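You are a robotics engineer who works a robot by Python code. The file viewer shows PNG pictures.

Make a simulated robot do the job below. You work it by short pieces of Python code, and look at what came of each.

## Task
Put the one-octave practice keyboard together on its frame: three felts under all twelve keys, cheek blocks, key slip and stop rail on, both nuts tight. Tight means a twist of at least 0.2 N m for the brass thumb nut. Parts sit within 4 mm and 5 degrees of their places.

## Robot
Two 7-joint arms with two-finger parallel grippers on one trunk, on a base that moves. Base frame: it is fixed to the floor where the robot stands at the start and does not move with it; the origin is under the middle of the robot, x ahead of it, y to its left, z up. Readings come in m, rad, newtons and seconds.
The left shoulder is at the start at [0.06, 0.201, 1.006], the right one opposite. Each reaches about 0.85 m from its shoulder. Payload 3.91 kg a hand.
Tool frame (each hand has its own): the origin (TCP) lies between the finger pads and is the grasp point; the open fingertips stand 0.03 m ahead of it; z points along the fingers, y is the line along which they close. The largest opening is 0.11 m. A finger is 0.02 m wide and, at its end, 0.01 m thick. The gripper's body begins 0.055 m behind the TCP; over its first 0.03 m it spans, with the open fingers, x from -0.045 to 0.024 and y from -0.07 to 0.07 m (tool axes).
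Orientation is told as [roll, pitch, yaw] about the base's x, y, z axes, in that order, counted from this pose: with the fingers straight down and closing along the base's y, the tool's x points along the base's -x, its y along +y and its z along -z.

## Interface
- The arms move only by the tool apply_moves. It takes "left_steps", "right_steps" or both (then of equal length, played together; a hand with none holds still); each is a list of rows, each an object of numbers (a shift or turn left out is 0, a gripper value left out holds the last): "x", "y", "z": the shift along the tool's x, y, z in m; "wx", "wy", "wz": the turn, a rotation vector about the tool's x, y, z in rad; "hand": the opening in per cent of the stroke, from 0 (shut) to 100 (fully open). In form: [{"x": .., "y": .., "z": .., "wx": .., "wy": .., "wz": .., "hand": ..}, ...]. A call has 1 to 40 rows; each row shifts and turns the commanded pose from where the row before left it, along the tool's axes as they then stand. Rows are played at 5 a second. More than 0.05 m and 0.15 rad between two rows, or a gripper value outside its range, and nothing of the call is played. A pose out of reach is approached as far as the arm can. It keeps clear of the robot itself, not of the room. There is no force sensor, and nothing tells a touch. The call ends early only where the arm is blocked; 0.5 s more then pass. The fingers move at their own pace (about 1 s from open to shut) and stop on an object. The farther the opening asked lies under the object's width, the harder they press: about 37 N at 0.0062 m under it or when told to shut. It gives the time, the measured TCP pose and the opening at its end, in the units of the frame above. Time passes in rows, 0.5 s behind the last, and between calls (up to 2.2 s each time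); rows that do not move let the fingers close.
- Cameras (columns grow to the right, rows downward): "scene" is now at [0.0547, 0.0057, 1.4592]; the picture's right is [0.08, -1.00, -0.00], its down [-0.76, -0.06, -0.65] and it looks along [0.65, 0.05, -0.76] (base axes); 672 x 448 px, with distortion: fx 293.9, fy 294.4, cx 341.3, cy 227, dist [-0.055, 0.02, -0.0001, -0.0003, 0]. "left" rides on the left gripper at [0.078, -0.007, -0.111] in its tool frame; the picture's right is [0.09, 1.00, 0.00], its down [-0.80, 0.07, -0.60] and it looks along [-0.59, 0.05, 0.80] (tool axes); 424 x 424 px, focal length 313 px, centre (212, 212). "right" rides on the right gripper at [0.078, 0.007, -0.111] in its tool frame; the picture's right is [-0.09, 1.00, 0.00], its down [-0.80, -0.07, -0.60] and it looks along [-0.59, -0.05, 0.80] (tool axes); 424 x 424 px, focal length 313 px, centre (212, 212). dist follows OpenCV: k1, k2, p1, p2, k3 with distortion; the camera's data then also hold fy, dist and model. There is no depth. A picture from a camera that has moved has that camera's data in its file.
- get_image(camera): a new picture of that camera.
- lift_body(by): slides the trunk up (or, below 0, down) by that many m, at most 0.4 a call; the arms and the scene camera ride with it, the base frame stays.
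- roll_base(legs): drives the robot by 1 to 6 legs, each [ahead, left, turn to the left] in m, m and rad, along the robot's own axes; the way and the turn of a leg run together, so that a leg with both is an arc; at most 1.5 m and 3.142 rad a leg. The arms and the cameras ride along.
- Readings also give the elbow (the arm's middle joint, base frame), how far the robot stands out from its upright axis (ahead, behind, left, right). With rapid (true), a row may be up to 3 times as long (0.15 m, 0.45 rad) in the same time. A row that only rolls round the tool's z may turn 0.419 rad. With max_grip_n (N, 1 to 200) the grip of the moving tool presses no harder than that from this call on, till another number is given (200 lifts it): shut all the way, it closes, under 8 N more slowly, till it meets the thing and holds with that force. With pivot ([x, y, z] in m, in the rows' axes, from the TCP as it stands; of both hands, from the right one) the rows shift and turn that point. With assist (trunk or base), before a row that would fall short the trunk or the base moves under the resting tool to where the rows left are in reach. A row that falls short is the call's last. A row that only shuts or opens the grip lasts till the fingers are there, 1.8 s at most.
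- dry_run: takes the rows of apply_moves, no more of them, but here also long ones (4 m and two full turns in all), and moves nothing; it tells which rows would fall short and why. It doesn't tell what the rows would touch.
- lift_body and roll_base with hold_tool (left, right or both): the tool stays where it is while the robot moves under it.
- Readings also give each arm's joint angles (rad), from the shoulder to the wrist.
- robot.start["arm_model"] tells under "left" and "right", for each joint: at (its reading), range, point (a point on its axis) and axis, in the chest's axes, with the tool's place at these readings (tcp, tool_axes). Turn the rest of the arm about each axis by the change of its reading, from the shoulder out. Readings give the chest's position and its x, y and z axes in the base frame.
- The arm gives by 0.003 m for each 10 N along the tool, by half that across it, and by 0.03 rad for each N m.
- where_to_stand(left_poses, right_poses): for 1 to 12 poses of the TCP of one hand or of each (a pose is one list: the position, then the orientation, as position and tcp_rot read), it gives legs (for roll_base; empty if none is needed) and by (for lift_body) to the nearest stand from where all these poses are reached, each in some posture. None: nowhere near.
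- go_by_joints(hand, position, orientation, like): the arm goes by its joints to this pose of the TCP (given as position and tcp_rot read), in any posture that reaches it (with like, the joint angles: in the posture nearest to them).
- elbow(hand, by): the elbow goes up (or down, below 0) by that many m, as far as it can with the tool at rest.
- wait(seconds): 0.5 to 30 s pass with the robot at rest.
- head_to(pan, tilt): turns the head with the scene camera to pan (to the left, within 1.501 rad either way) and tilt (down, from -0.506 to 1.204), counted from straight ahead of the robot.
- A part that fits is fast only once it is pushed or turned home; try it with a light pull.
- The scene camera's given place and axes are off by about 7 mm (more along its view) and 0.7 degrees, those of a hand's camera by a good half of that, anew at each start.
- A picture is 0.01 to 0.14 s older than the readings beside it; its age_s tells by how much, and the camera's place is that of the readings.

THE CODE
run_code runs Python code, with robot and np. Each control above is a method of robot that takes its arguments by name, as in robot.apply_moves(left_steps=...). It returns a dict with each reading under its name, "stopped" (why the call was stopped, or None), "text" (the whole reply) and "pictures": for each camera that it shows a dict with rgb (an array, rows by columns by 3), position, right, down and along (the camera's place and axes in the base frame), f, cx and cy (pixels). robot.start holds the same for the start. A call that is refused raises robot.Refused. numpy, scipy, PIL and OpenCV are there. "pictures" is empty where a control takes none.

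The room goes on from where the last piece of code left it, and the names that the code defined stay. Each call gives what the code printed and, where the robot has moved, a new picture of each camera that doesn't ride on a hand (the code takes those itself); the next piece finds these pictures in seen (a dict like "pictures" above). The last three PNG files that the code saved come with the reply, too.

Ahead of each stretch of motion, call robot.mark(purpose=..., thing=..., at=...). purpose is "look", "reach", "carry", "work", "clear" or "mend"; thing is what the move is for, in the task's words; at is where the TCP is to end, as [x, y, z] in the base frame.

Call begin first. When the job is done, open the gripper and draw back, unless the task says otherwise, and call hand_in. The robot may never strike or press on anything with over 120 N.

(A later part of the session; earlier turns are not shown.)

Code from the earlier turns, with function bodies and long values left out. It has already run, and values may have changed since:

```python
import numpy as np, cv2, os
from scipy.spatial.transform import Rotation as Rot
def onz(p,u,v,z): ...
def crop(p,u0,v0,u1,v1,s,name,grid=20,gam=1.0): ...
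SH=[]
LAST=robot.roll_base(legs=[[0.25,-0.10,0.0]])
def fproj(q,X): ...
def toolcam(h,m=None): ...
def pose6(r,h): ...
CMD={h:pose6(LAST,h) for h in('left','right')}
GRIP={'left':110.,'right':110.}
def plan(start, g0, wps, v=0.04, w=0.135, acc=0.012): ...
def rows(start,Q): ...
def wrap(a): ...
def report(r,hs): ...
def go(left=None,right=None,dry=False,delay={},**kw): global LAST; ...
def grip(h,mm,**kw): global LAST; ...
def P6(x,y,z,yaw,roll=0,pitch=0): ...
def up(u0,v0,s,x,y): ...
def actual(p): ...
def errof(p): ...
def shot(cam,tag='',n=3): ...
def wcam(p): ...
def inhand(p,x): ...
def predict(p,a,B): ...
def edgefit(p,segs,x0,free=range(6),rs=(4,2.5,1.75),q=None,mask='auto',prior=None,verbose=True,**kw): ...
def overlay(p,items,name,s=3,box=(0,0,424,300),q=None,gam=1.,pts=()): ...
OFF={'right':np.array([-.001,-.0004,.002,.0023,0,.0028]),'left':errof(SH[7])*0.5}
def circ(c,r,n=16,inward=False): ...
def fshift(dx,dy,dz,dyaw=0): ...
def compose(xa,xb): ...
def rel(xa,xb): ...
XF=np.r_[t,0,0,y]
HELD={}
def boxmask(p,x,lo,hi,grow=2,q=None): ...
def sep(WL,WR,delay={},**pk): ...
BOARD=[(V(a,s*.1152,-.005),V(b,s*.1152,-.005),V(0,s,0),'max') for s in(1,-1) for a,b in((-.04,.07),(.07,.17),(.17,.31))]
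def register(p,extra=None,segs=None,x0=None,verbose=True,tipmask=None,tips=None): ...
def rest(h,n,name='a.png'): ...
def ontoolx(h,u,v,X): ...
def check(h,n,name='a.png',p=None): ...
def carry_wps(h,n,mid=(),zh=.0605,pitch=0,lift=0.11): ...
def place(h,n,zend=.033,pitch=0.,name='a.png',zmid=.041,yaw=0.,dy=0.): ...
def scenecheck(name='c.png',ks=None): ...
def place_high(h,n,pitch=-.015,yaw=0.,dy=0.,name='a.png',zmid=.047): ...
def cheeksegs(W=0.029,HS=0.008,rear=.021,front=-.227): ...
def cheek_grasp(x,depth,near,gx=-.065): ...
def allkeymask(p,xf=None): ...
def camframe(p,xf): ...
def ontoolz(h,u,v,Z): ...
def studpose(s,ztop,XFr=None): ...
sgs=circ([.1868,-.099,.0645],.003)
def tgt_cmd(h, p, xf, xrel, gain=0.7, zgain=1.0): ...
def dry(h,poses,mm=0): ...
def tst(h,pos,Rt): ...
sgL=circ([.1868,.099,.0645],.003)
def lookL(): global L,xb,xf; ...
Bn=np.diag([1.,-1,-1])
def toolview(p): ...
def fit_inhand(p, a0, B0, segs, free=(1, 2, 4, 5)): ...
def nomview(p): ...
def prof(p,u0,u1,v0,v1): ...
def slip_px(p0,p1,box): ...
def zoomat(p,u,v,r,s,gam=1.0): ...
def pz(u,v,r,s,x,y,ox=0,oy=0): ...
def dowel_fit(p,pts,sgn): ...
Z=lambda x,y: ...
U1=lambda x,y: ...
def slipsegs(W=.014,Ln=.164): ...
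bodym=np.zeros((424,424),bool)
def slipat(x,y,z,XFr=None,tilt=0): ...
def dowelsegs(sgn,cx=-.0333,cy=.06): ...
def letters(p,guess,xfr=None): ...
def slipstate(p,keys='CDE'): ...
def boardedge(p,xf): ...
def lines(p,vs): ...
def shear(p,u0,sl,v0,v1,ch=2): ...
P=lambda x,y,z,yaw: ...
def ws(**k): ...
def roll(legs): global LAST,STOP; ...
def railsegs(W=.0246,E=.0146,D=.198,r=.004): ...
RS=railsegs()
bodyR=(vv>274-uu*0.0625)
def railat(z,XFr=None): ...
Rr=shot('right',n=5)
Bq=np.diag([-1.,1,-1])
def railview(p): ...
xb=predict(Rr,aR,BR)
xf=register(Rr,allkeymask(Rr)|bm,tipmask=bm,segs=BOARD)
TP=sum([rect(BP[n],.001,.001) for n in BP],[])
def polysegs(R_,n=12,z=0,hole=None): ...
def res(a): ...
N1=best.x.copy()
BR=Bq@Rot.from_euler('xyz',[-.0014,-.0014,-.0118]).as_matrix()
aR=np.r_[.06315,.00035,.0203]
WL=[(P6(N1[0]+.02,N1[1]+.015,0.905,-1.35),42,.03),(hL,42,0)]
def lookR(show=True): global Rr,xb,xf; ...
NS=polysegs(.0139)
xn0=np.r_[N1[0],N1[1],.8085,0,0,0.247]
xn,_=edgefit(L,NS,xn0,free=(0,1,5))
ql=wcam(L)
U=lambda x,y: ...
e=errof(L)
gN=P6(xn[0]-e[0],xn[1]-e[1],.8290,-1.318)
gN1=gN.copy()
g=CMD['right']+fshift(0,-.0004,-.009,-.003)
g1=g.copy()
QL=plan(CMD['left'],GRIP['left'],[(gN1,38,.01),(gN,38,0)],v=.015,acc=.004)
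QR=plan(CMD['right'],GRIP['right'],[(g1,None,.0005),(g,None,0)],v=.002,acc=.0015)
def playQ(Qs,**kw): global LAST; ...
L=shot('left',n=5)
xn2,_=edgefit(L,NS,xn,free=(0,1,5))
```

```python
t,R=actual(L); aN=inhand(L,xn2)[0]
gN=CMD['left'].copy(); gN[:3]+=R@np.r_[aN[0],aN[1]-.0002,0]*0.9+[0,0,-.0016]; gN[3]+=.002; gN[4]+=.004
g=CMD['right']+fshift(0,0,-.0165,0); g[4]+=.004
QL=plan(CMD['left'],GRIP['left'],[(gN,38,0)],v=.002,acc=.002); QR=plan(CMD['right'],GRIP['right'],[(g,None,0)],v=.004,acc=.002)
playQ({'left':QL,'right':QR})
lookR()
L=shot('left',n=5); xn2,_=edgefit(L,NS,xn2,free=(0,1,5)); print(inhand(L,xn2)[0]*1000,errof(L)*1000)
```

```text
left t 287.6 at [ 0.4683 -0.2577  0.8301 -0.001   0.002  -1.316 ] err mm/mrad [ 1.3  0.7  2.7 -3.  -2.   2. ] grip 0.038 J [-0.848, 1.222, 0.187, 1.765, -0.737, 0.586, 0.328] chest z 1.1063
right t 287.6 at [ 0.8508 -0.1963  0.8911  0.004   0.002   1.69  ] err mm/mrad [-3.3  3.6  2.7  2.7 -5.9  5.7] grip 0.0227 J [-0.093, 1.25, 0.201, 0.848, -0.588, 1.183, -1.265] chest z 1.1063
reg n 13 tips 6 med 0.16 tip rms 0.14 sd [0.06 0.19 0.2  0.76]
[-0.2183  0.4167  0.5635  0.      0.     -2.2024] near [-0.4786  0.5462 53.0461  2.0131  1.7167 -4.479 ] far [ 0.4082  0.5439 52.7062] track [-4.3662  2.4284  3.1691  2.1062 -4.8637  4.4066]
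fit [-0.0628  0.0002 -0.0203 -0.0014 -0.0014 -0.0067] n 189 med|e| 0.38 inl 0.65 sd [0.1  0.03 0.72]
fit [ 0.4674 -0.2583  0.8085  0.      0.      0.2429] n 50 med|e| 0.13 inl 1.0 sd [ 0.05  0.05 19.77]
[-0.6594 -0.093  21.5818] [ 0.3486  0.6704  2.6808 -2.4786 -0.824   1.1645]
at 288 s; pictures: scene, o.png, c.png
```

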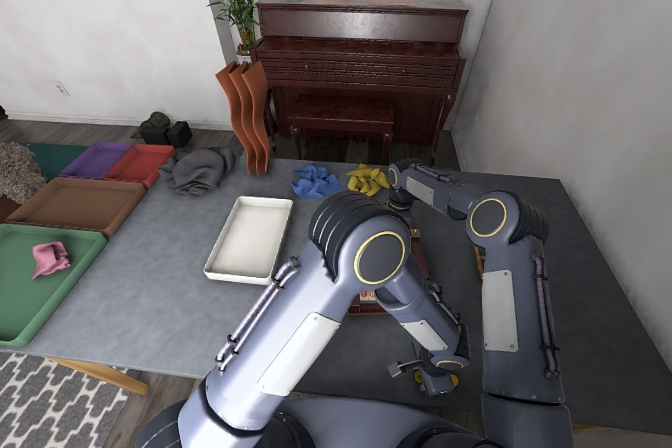

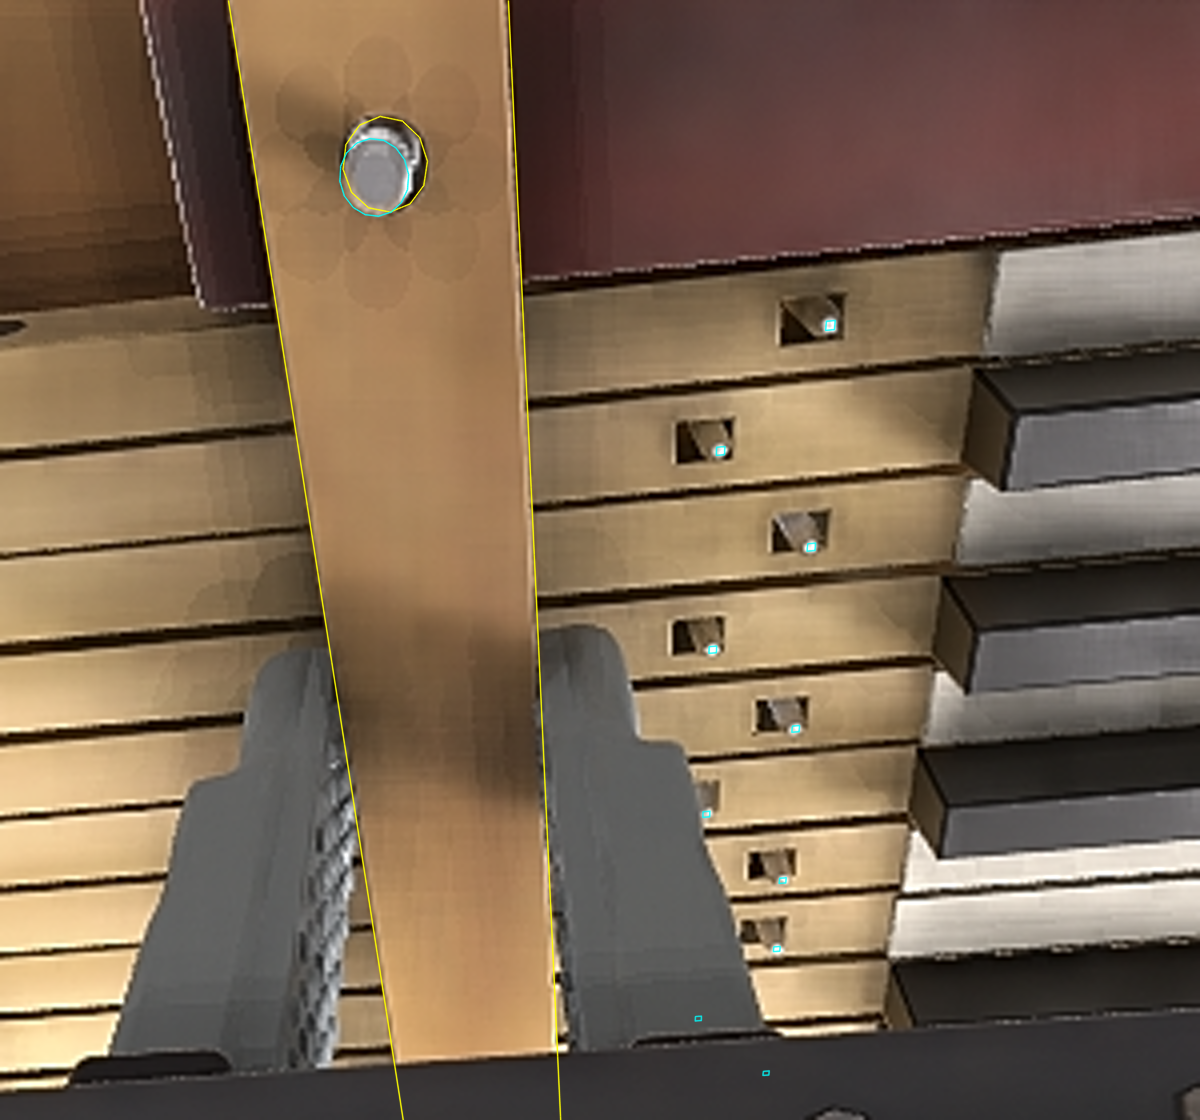

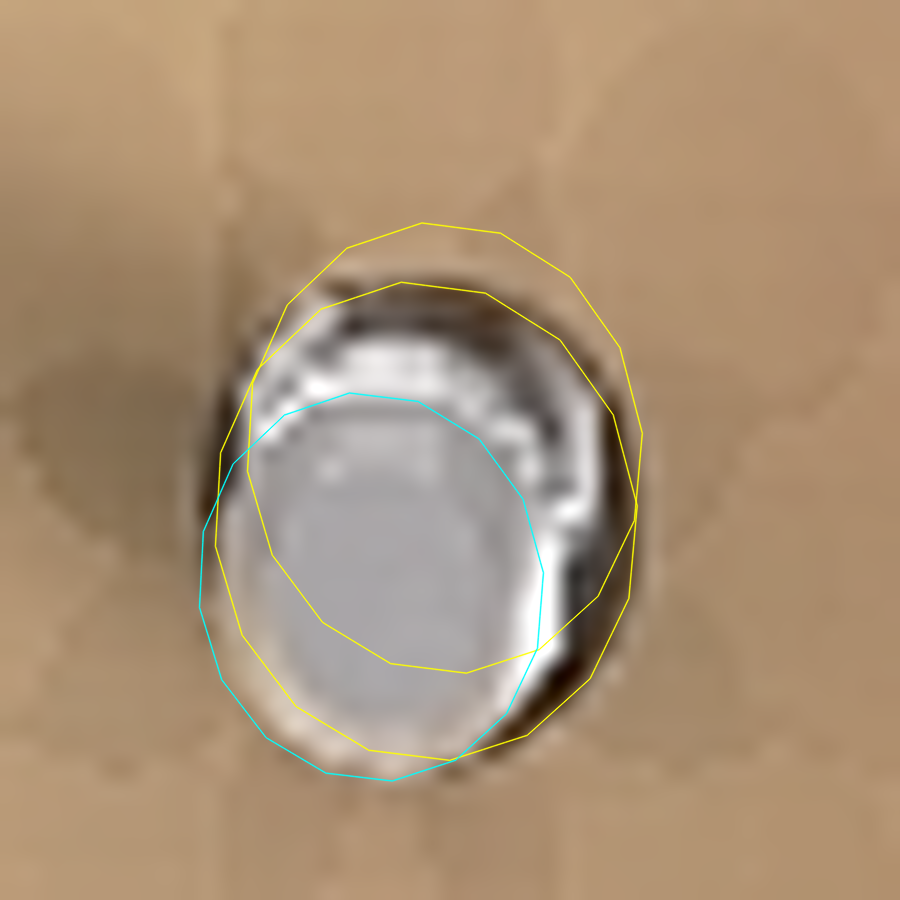

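```python
c0=CMD['right'].copy()
robot.mark(purpose='work',thing='stop rail',at=[0.8508,-0.1963,0.890])
QR=plan(CMD['right'],0,[(c0+[0,0,-.004,0,0,0],None,0)],v=.002,acc=.002); QR=np.vstack([QR,QR[-1:]])
QL=np.tile(np.r_[CMD['left'],0],(len(QR),1))
playQ({'left':QL,'right':QR})
lookR(False)
robot.mark(purpose='clear',thing='stop rail',at=[0.8508,-0.1963,0.891])
go(right=[(c0+[0,0,-.0005,0,0,0],None,0)],v=.006,acc=.006); grip('right',34)
Rr=shot('right',n=4); crop(Rr,0,0,424,300,3,'c.png')
L=shot('left',n=5); xn2,_=edgefit(L,NS,xn2,free=(0,1,5),mask=bodym); xn3,_=edgefit(L,polysegs(.0139,hole=.0034),xn2,free=(0,1,2,5),mask=bodym); print(inhand(L,xn2)[0]*1000,inhand(L,xn3)[0]*1000,errof(L)*1000)
overlay(L,[(NS,xn2)],'d.png',s=10,box=(155,135,270,240),gam=.7)
```

```text
left t 288.5 at [ 0.4667 -0.2588  0.8302 -0.001   0.002  -1.316 ] err mm/mrad [-0.3 -0.4  2.8 -3.  -2.   2. ] grip 0.0242 J [-0.848, 1.223, 0.187, 1.763, -0.737, 0.586, 0.328] chest z 1.1064
right t 288.5 at [ 0.8497 -0.1968  0.8892  0.004   0.002   1.688 ] err mm/mrad [-4.4  3.1  4.8  2.7 -5.9  3.7] grip 0.0227 J [-0.091, 1.255, 0.201, 0.846, -0.588, 1.18, -1.265] chest z 1.1064
reg n 15 tips 6 med 0.08 tip rms 0.11 sd [0.06 0.18 0.19 0.72]
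[-1.3261  1.1455  1.3954  0.      0.     -1.6979] near [-0.2617  0.287  50.0354  2.6295  0.1332 -5.4299] far [ 0.8135  0.284  50.0091] track [-5.1468  2.9952  5.0905  2.7039 -6.4545  3.9609]
fit [-0.0634  0.0002 -0.0203 -0.0014 -0.0014 -0.0069] n 190 med|e| 0.35 inl 0.7 sd [0.1  0.03 0.64]
right t 289.3 at [ 0.8502 -0.1962  0.8922  0.002   0.002   1.69  ] err mm/mrad [-3.9  3.7  4.3  0.7 -5.9  5.7] grip 0.0227 J [-0.091, 1.248, 0.201, 0.848, -0.586, 1.183, -1.265] chest z 1.1063
right t 290.3 at [ 0.8502 -0.1959  0.8923  0.004   0.      1.69  ] err mm/mrad [-3.9  4.   4.4  2.7 -7.9  5.7] grip 0.0339 J [-0.091, 1.25, 0.202, 0.846, -0.586, 1.185, -1.265] chest z 1.1063
fit [ 0.467  -0.2588  0.8085  0.      0.      0.2657] n 50 med|e| 0.17 inl 0.76 sd [ 0.07  0.04 23.37]
fit [ 0.4671 -0.259   0.8081  0.      0.      0.2672] n 58 med|e| 0.18 inl 0.74 sd [ 0.1   0.2   0.35 21.89]
[ 0.0652  0.1746 21.5934] [-0.1601  0.2482 21.9522] [-0.1072 -0.5664  2.6906 -3.6578 -2.3386  1.5601]
at 290 s; pictures: scene, c.png, d.png
```

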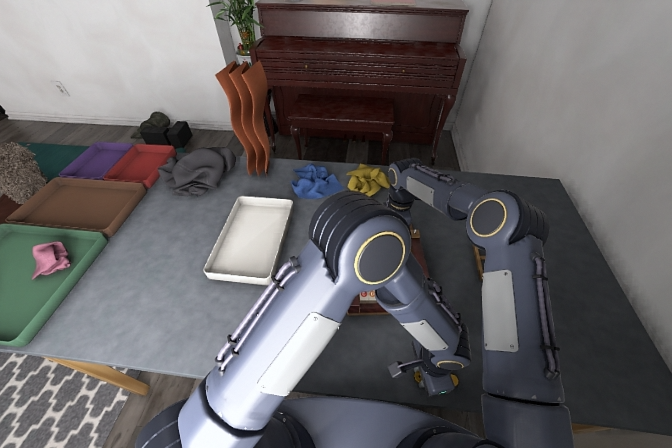

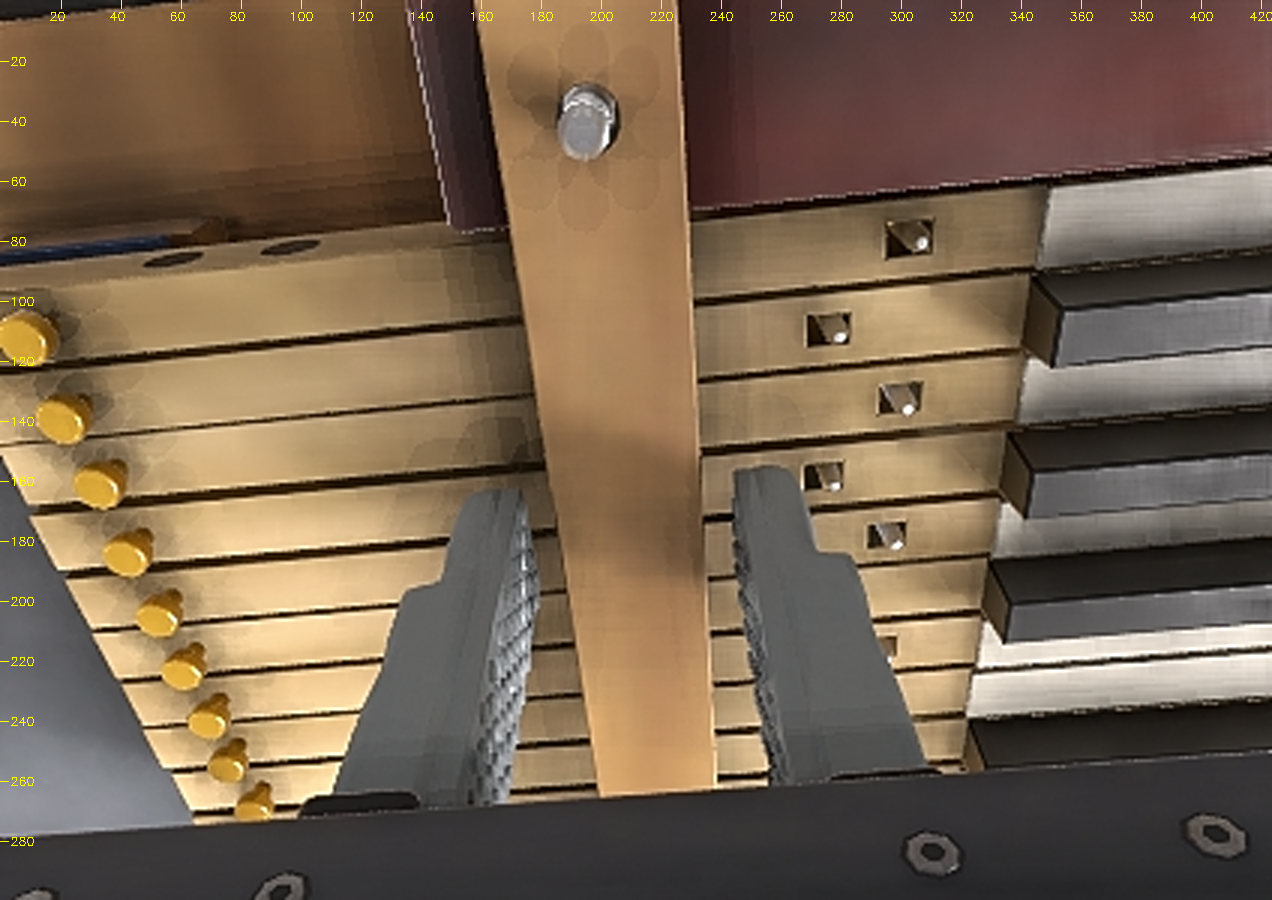

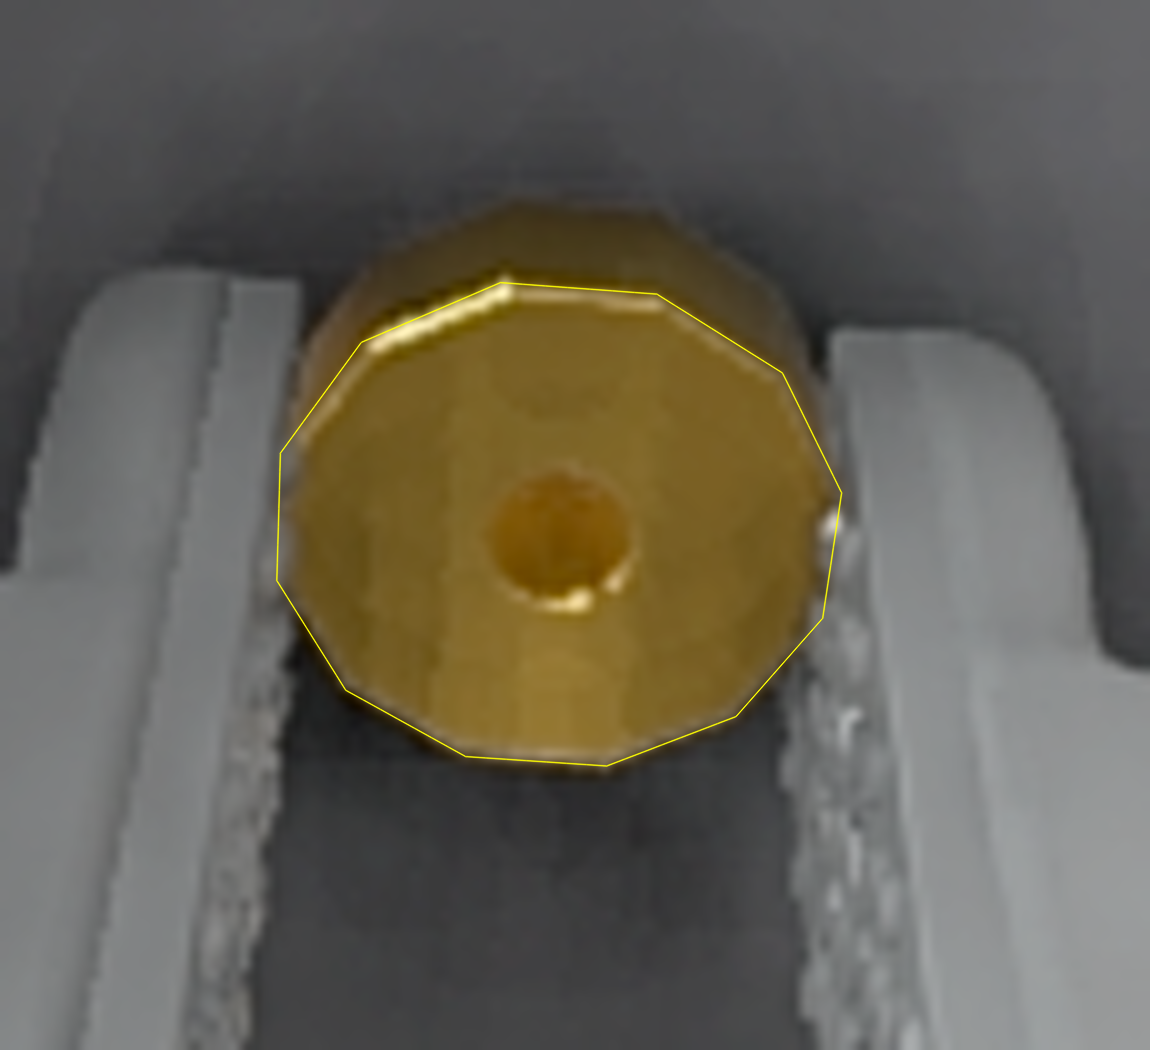

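```python
aN=np.r_[0,.0002,.0217]; Lnut=L
Lh=[p for p in SH if p['cam']=='left' and abs(p['last']['t']-284.6)<.3][0]
best=[]
for ph in np.arange(0,.52,.065):
    x_,(m,e)=edgefit(Lh,polysegs(.0138),np.r_[.4635,-.3368,.8083,0,0,ph],free=(0,1,5),verbose=False); best.append((np.mean(np.minimum(e**2,.25)),x_))
best.sort(key=lambda t:t[0]); print([(round(c,3),x[[0,1,5]].round(4)) for c,x in best[:4]]); XN2=best[0][1]
ph=XN2[5]; yawN2=ph+np.round((3.0-ph)/(np.pi/6))*np.pi/6; print(yawN2)
sL=studpose('L',.0645,XF+[-.0005,.0005,.0005,0,0,0])[:3]
hS=P6(sL[0]+.001,sL[1]-.0012,sL[2]+.042+.0297-.001,1.684)
cl=CMD['left'].copy(); l1=cl.copy(); l1[2]=.91
WL=[(l1,None,.04),(P6(.62,-.10,.965,-.1),None,.08),(hS+[-.03,0,.01,0,0,-.1],None,.02),(hS,None,0)]
cr=CMD['right'].copy(); r1=cr.copy(); r1[2]=.945
hN2=P6(XN2[0]+.001,XN2[1]-.001,.872,yawN2-.005)
WR=[(r1,None,.025),(P6(.74,-.36,.96,2.1),42,.08),(P6(.52,-.345,.93,yawN2-.1),42,.04),(hN2,42,0)]
sep(WL,WR)
go(left=WL,right=WR,dry=True)
```

```text
[(np.float64(0.013), array([ 0.4635, -0.3369,  0.1924])), (np.float64(0.015), array([ 0.4635, -0.3369,  0.193 ])), (np.float64(0.015), array([ 0.4635, -0.3369,  0.1925])), (np.float64(0.016), array([ 0.4635, -0.3368,  0.1964]))]
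2.810438914684845
least hand distance 0.221 row 9 of 28
28 rows: every row is in reach
at 290 s; pictures: scene
```

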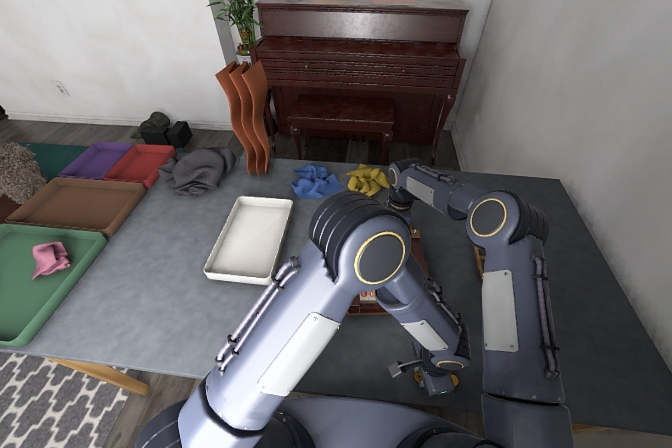

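```python
d_=sep(WL,WR,{'right':6})
r=go(left=WL,right=WR,delay={'right':6},dry=True)
if 'every row' in r['text'] and d_>.22:
    robot.mark(purpose='carry',thing='first brass thumb nut',at=list(np.round([sL[0],sL[1],sL[2]+.03],4)))
    go(left=WL,right=WR,delay={'right':6})
    L=shot('left',n=5); Rr=shot('right',n=5); sc=shot('scene')
    crop(L,0,0,424,300,3,'c.png',gam=.8); crop(Rr,100,60,330,290,5,'d.png',gam=.9)
```

```text
least hand distance 0.254 row 11 of 28
28 rows: every row is in reach
left t 291.7 at [ 0.4771 -0.2478  0.9107  0.001   0.003  -1.233 ] err mm/mrad [ -358.8  -183.    -42.9     1.      3.  -2917. ] grip 0.0242 J [-0.803, 1.012, 0.258, 1.806, -0.63, 0.75, 0.298] chest z 1.1063
right t 291.7 at [ 0.8502 -0.1961  0.8922  0.004   0.      1.688 ] err mm/mrad [  385.7   141.8    20.2     4.      0.  -1117.4] grip 0.0339 J [-0.091, 1.248, 0.202, 0.848, -0.586, 1.185, -1.265] chest z 1.1063
at 292 s; pictures: scene, c.png, d.png
```

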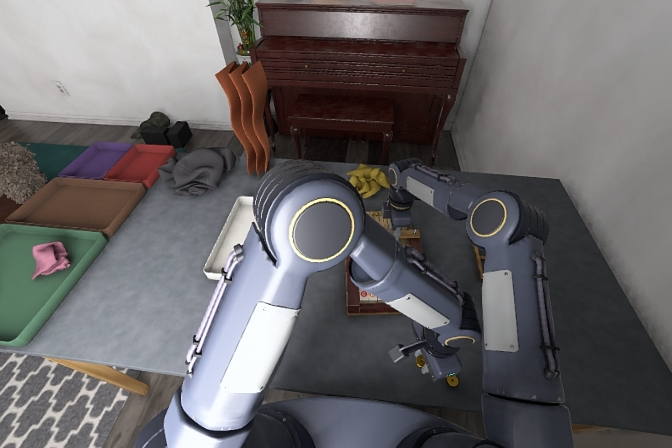

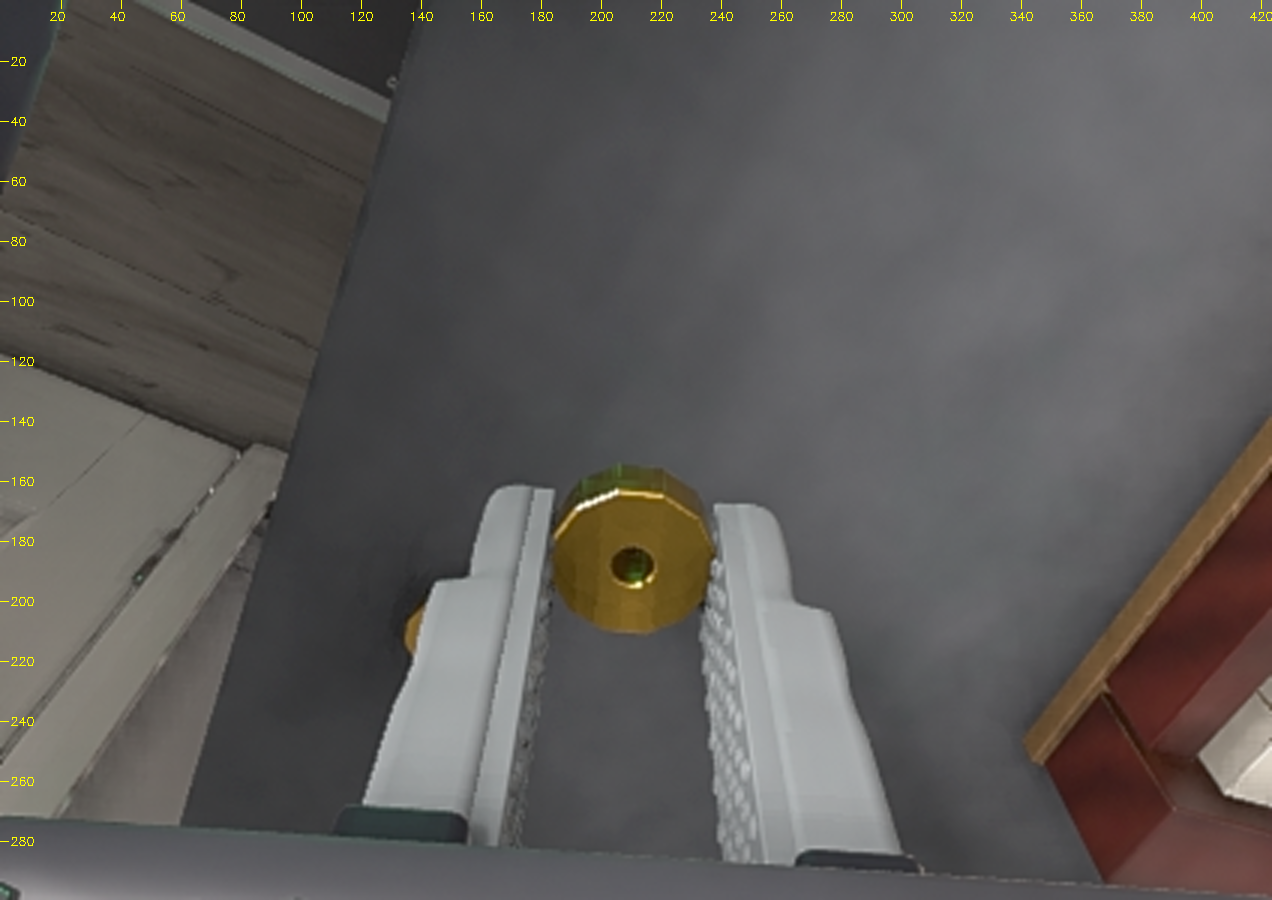

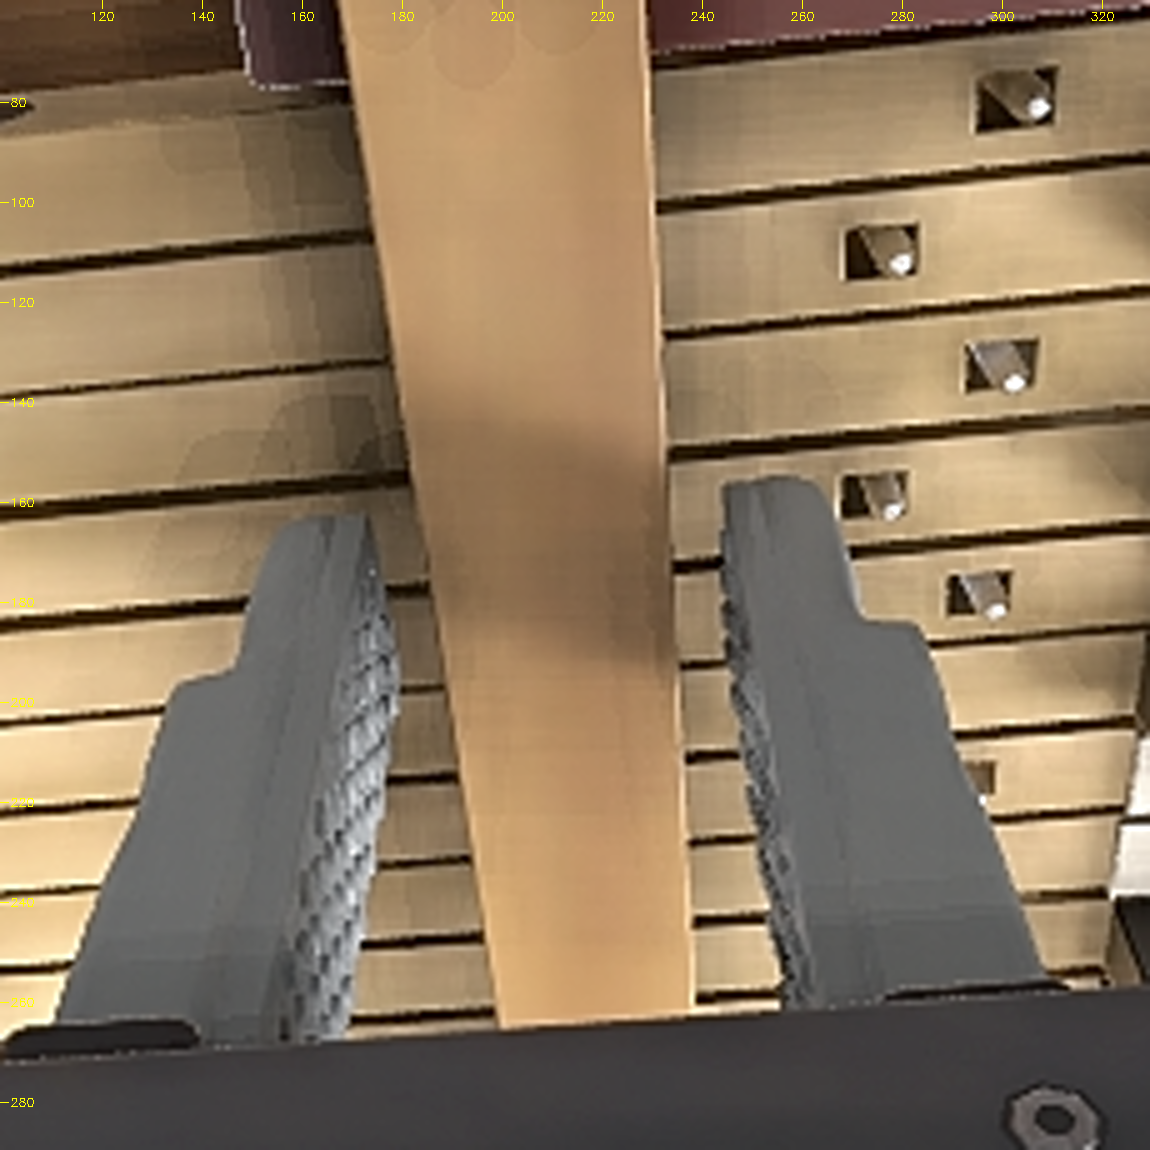

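```python
print(LAST['text']); print(LAST.keys())
QL=plan(cl,0,WL); print(QL[:8].round(4))
```

```text
t: 291.7
left_position: [0.4771, -0.2478, 0.9107]
left_tcp_rot: [0.001, 0.003, -1.233]
left_grip_width: 0.0242
left_joint angles: [-0.803, 1.012, 0.258, 1.806, -0.63, 0.75, 0.298]
left_elbow: [0.4655, -0.0302, 1.3448]
left hand out of reach, approached as far as the arm can: row 4 (row 4: the arm would meet the other arm; short by 0.004 m and 0.017 rad)
right_position: [0.8502, -0.1961, 0.8922]
right_tcp_rot: [0.004, 0.0, 1.688]
right_grip_width: 0.0339
right_joint angles: [-0.091, 1.248, 0.202, 0.848, -0.586, 1.185, -1.265]
right_elbow: [0.5843, -0.3141, 1.2139]
left joints allow a turn about the tool's z of: [3.665, -1.745]
right joints allow a turn about the tool's z of: [0.0, -1.745]
trunk travel left (down, up): [-0.55, 0.04]
robot x, y, heading: [0.2078, -0.1011, -0.005]
stands out: [0.703, 0.287, 0.298, 0.287]
chest position: [0.2077, -0.1024, 1.1063]
chest axes: [[1.0, -0.0027, -0.0024], [0.0027, 1.0, 0.0007], [0.0024, -0.0008, 1.0]]
head pan, tilt: [0.08, 0.86]
dict_keys(['stopped', 'text', 't', 'left_position', 'left_tcp_rot', 'left_grip_width', 'left_joint angles', 'left_elbow', 'left hand out of reach, approached as far as the arm can', 'right_position', 'right_tcp_rot', 'right_grip_width', 'right_joint angles', 'right_elbow', "left joints allow a turn about the tool's z of", "right joints allow a turn about the tool's z of", 'trunk travel left (down, up)', 'robot x, y, heading', 'stands out', 'chest position', 'chest axes', 'head pan, tilt', 'pictures'])
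[[ 0.467  -0.2584  0.8343  0.002   0.004  -1.318   0.    ]
 [ 0.467  -0.2584  0.8528  0.002   0.004  -1.318   0.    ]
 [ 0.4675 -0.2579  0.8827  0.002   0.004  -1.3139  0.    ]
 [ 0.4789 -0.2461  0.9132  0.0018  0.0037 -1.2232  0.    ]
 [ 0.4952 -0.2292  0.9201  0.0016  0.0033 -1.0935  0.    ]
 [ 0.5115 -0.2123  0.926   0.0014  0.0028 -0.9638  0.    ]
 [ 0.5278 -0.1955  0.9318  0.0012  0.0024 -0.8341  0.    ]
 [ 0.5441 -0.1786  0.9377  0.001   0.002  -0.7045  0.    ]]
at 292 s; pictures: none, as the robot has not moved
```

```python
def short(r): return [k for k in r if 'out of reach' in k] or r['stopped']
def playQ(Qs,**kw):
    global LAST
    n=max(len(q) for q in Qs.values()); Qs={h:np.vstack([q]+[q[-1:]]*(n-len(q))) for h,q in Qs.items()}
    for i in range(0,n,40):
        LAST=robot.apply_moves(**{h+'_steps':rows(CMD[h],Qs[h][i:i+40]) for h in Qs},**kw)
        if short(LAST):
            print('SHORT',LAST['text'])
            for h in Qs:
                m=pose6(LAST,h); Q=Qs[h][i:i+40]; k=np.argmin(np.linalg.norm(Q[:,:3]-m[:3],axis=1)+.05*np.abs(wrap(Q[:,5]-m[5]))); m[5]=Q[k,5]+wrap(m[5]-Q[k,5]); CMD[h]=m-OFF[h]; GRIP[h]=Q[k,6]
            break
        for h in Qs: q=Qs[h][i:i+40][-1]; CMD[h]=q[:6].copy(); GRIP[h]=q[6]
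    report(LAST,Qs); return LAST
_go_old=go
def go(left=None,right=None,dry=False,delay={},**kw):
    if dry: return _go_old(left=left,right=right,dry=True,delay=delay,**kw)
    pk={k:kw.pop(k) for k in('v','w','acc') if k in kw}
    Qs={h:plan(CMD[h],GRIP[h],w,**pk) for h,w in(('left',left),('right',right)) if w}
    for h in Qs:
        if delay.get(h): Qs[h]=np.vstack([np.tile(np.r_[CMD[h],GRIP[h]],(delay[h],1)),Qs[h]])
    return playQ(Qs,**kw)
CMD['left']=np.r_[.4774,-.2477,.9100,.0018,.0037,-1.2375]; GRIP['left']=0.; CMD['right']=cr.copy(); GRIP['right']=34.
WL=[(P6(.515,-.13,.935,-.95),None,.05),(P6(.64,-.06,.965,.1),None,.08),(hS+[-.03,0,.01,0,0,-.1],None,.02),(hS,None,0)]
d_=sep(WL,WR,{'right':3})
r=go(left=WL,right=WR,delay={'right':3},dry=True)
```

```text
least hand distance 0.287 row 8 of 26
26 rows: every row is in reach
at 292 s; pictures: scene
```

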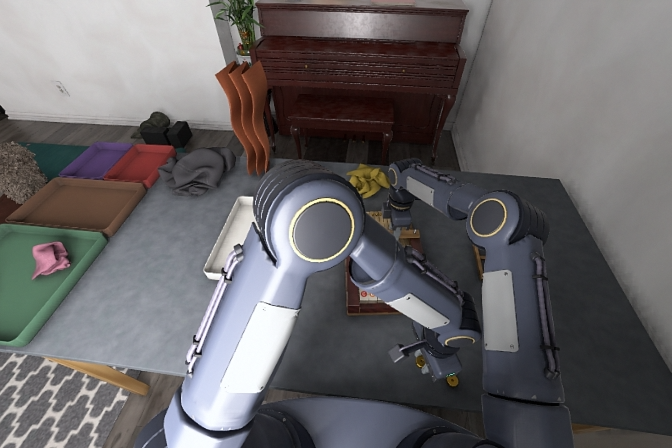

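```python
robot.mark(purpose='carry',thing='first brass thumb nut',at=list(np.round([sL[0],sL[1],sL[2]+.03],4)))
go(left=WL,right=WR,delay={'right':3})
L=shot('left',n=5); Rr=shot('right',n=5); sc=shot('scene')
crop(L,0,0,424,300,3,'c.png',gam=.8); crop(Rr,100,60,330,290,5,'d.png',gam=.9)
```

```text
left t 297.3 at [ 0.8349 -0.0621  0.9547 -0.008  -0.001   1.691 ] err mm/mrad [-1.   2.7  1.1 -8.  -1.   7. ] grip 0.0242 J [-0.449, 1.185, -0.401, 0.878, 0.035, 1.197, 1.951] chest z 1.1061
right t 297.3 at [ 0.458  -0.3395  0.873  -0.011  -0.003   2.814 ] err mm/mrad [ -6.5  -1.6   1.  -11.   -3.    8.6] grip 0.0419 J [0.284, 0.492, 0.075, 2.538, -1.491, 0.368, -1.569] chest z 1.1061
at 297 s; pictures: scene, c.png, d.png
```

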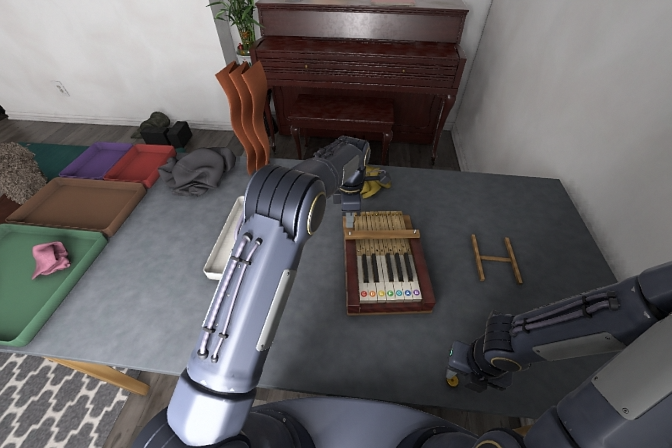

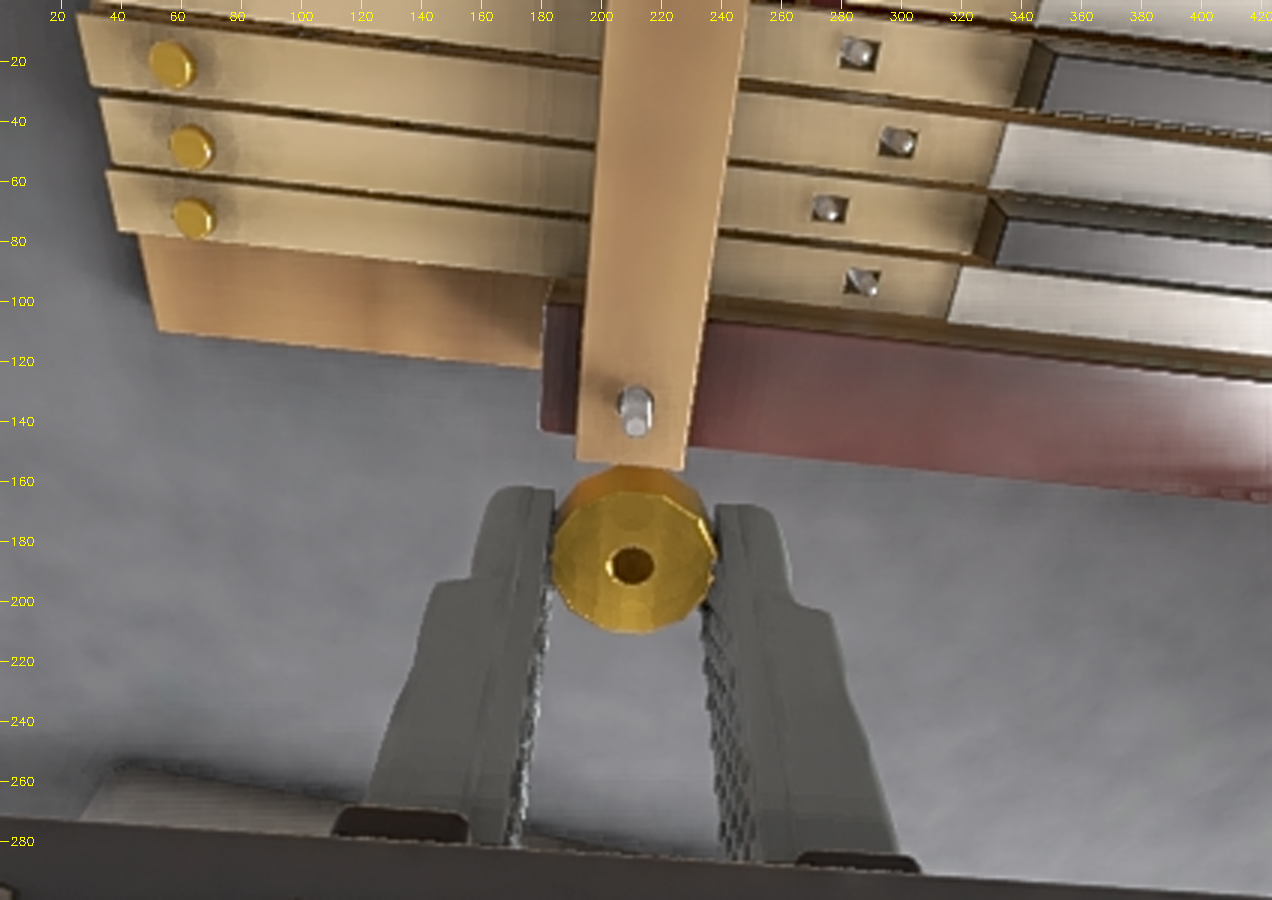

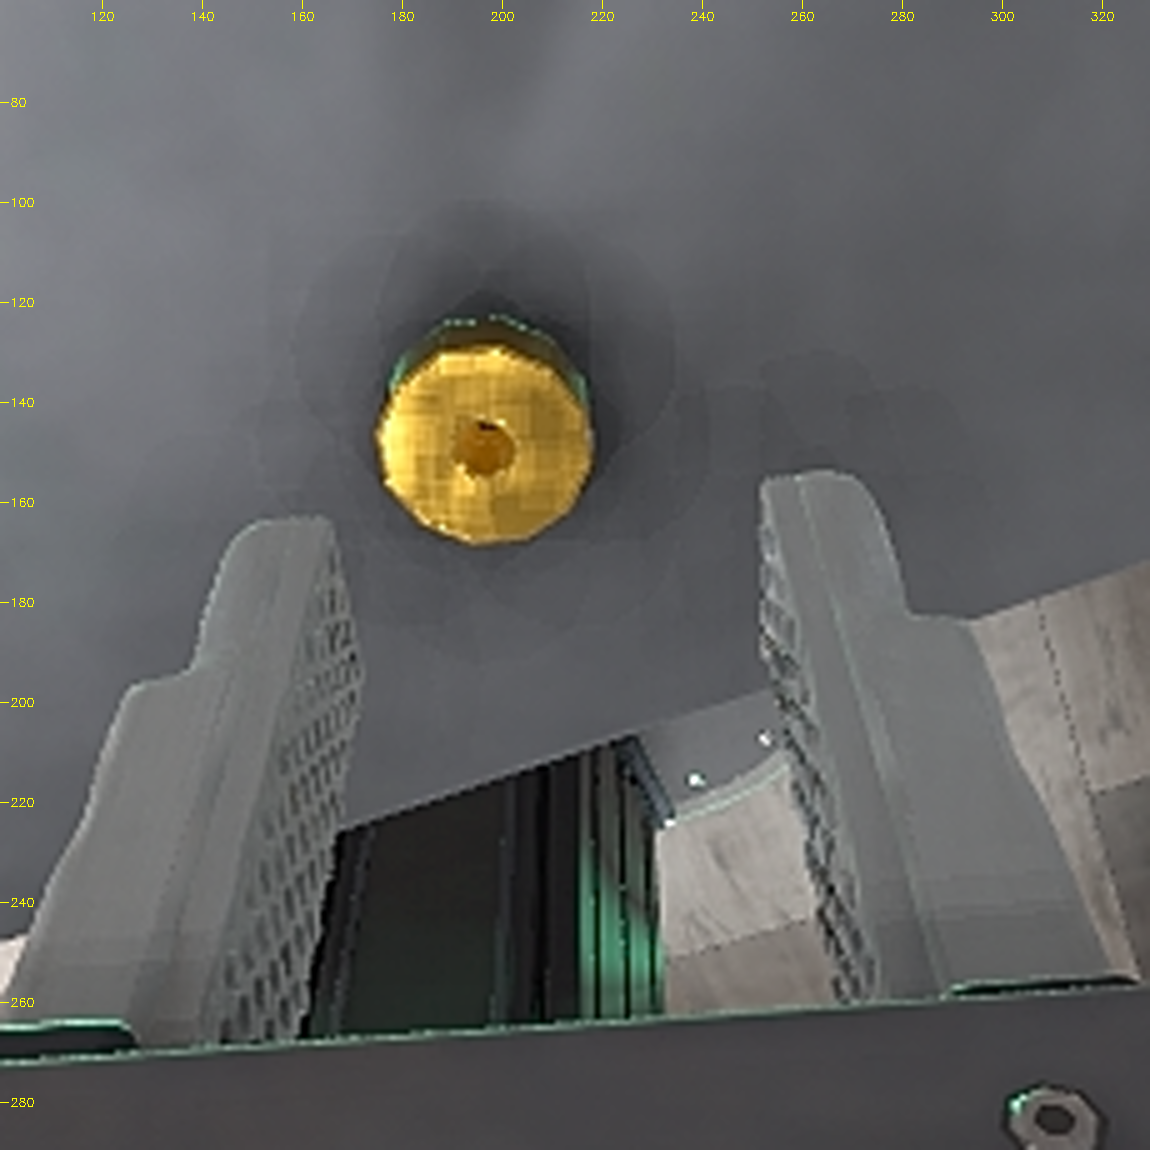

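```python
def regN(p,x0=None):
    h=p['cam']; m=np.zeros((424,424),np.uint8); c=toolcam(h)
    cv2.fillConvexPoly(m,cv2.convexHull(np.round(fproj(c,np.array([[.016*np.cos(a_),.016*np.sin(a_),z] for a_ in np.arange(12)*np.pi/6 for z in(.02,.031)]))).astype(np.int32)),1)
    X0=XF+[-.0005,.0005,.0005,0,0,0] if x0 is None else x0
    m=(m>0)|boxmask(p,railat(.052,X0),(-.016,-.013,-.012),(.214,.013,0),grow=2)
    cm=boxmask(p,studpose('L',.042,X0),(-.228,-.016,-.047),(.022,.016,0))|boxmask(p,studpose('R',.042,X0),(-.228,-.016,-.047),(.022,.016,0))
    return register(p,allkeymask(p)|m|cm,tipmask=m|cm,segs=BOARD,x0=X0)
xf=regN(L); print((xf-XF)*1000)
xn=predict(L,aN,Bn); print('nut',(rel(xf,xn)-[.1868,.099,0,0,0,0])*1000,errof(L)*1000)
overlay(L,[(sgL+TP+circ([.1868,.099,.0645],.002)+circ([.1868,.099,.052],.004),xf),(RS,railat(.052,xf)),(NS,xn)],'o.png',s=9,box=(175,80,315,220),gam=.8)
crop(L,195,120,230,155,26,'c.png',grid=5)
xn2,_=edgefit(Rr,polysegs(.0138),XN2,free=(0,1,5)); print(inhand(Rr,xn2)[0]*1000,errof(Rr)*1000)
```

```text
reg n 40 tips 3 med 0.15 tip rms 0.14 sd [0.1  0.13 0.39 0.9 ]
[-0.424   0.8607  0.1662  0.      0.     -0.9459]
nut [    0.0911     2.014    114.7569     8.3111    -0.6782 -1562.3707] [-0.9276  3.4242  0.924  -8.3111  0.6782  7.0519]
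fit [ 0.4605 -0.3353  0.8083  0.      0.      0.1167] n 29 med|e| 0.8 inl 0.41 sd [ 0.12  0.14 47.44]
[ 1.6488 -4.9526 66.08  ] [ -7.2112  -2.2784   2.33   -10.1207  -2.1912   9.0498]
at 297 s; pictures: o.png, c.png
```

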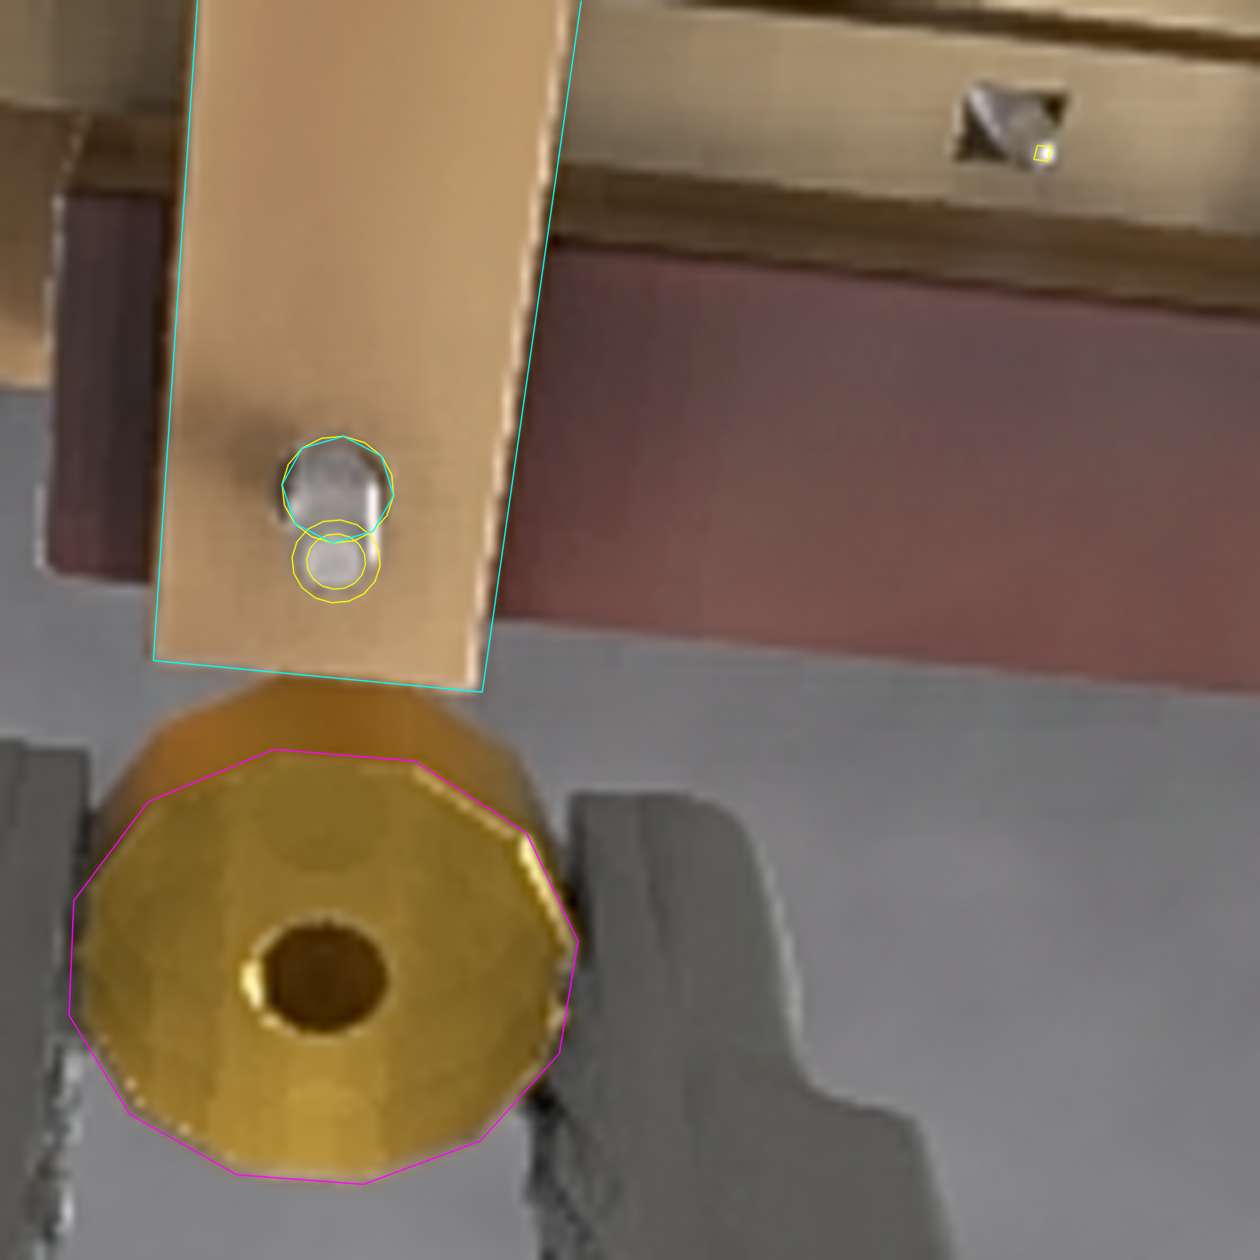

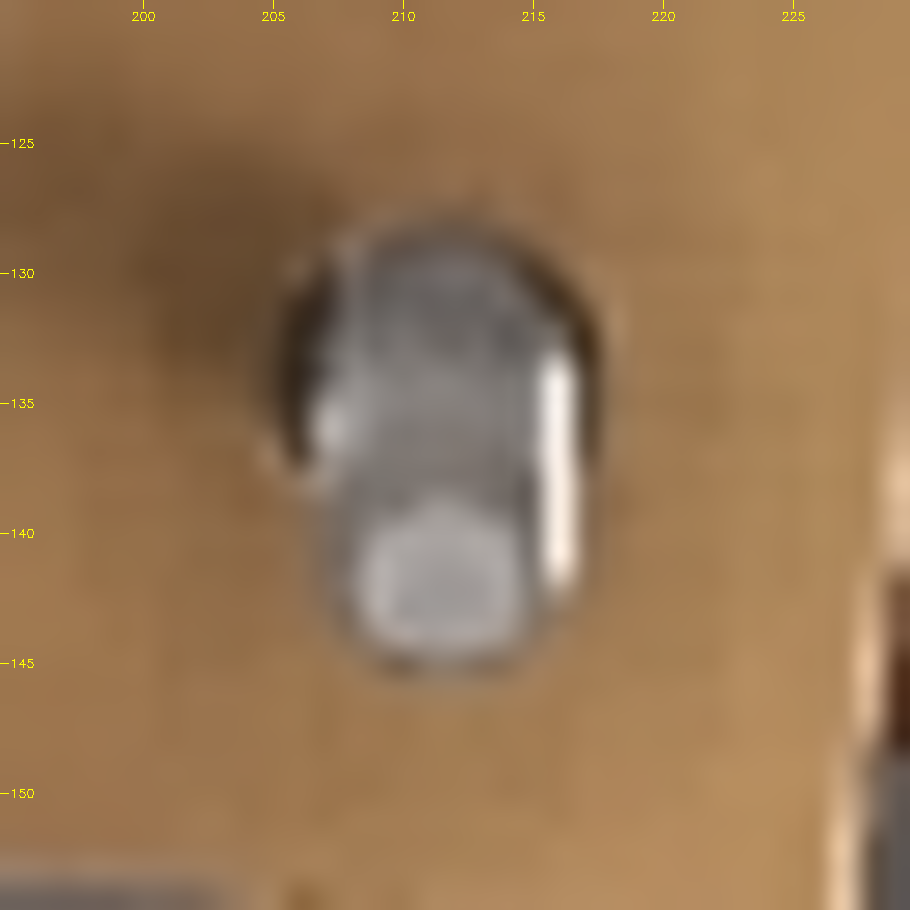

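```python
c_=onz(wcam(Rr),196.7,149.2,.8083); print(c_)
best=[]
for ph in np.arange(0,.52,.087):
    x_,(m,e)=edgefit(Rr,polysegs(.0138),np.r_[c_,0,0,ph],free=(0,1,5),rs=(2.5,1.75),verbose=False); best.append((np.mean(np.minimum(e**2,.25)),x_))
best.sort(key=lambda t:t[0]); print([(round(c,3),x[[0,1,5]].round(4)) for c,x in best[:3]]); xn2=best[0][1]
overlay(Rr,[(polysegs(.0138),xn2)],'d.png',s=12,box=(160,110,240,190))
e=errof(Rr)
gR=P6(xn2[0]-e[0],xn2[1]-e[1],.8292-e[2]*.8,CMD['right'][5]-.003,.007,.001); print(gR,CMD['right'])
go(right=[(gR,38,0)],dry=True)
HELD['left']={'a':aN,'B':Bn}
gL,d=tgt_cmd('left',L,xf,[.1868,.099,.0750,0,0,rel(xf,xn)[5]],gain=0.8); print(d*1000,gL)
```

```text
[ 0.4587 -0.3303  0.8083]
[(np.float64(0.098), array([ 0.4585, -0.3302,  0.8172])), (np.float64(0.102), array([ 0.4584, -0.3302, -0.3817])), (np.float64(0.122), array([ 0.4584, -0.3302,  0.1745]))]
[ 0.4657 -0.3279  0.8273  0.007   0.001   2.8024] [ 0.4645 -0.3379  0.872   0.      0.      2.8054]
4 rows: every row is in reach
[  0.315   -2.0046 -39.7578   8.3111  -0.6782   0.    ] [ 0.8361 -0.0664  0.9138  0.0066 -0.0005  1.684 ]
at 297 s; pictures: scene, d.png
```

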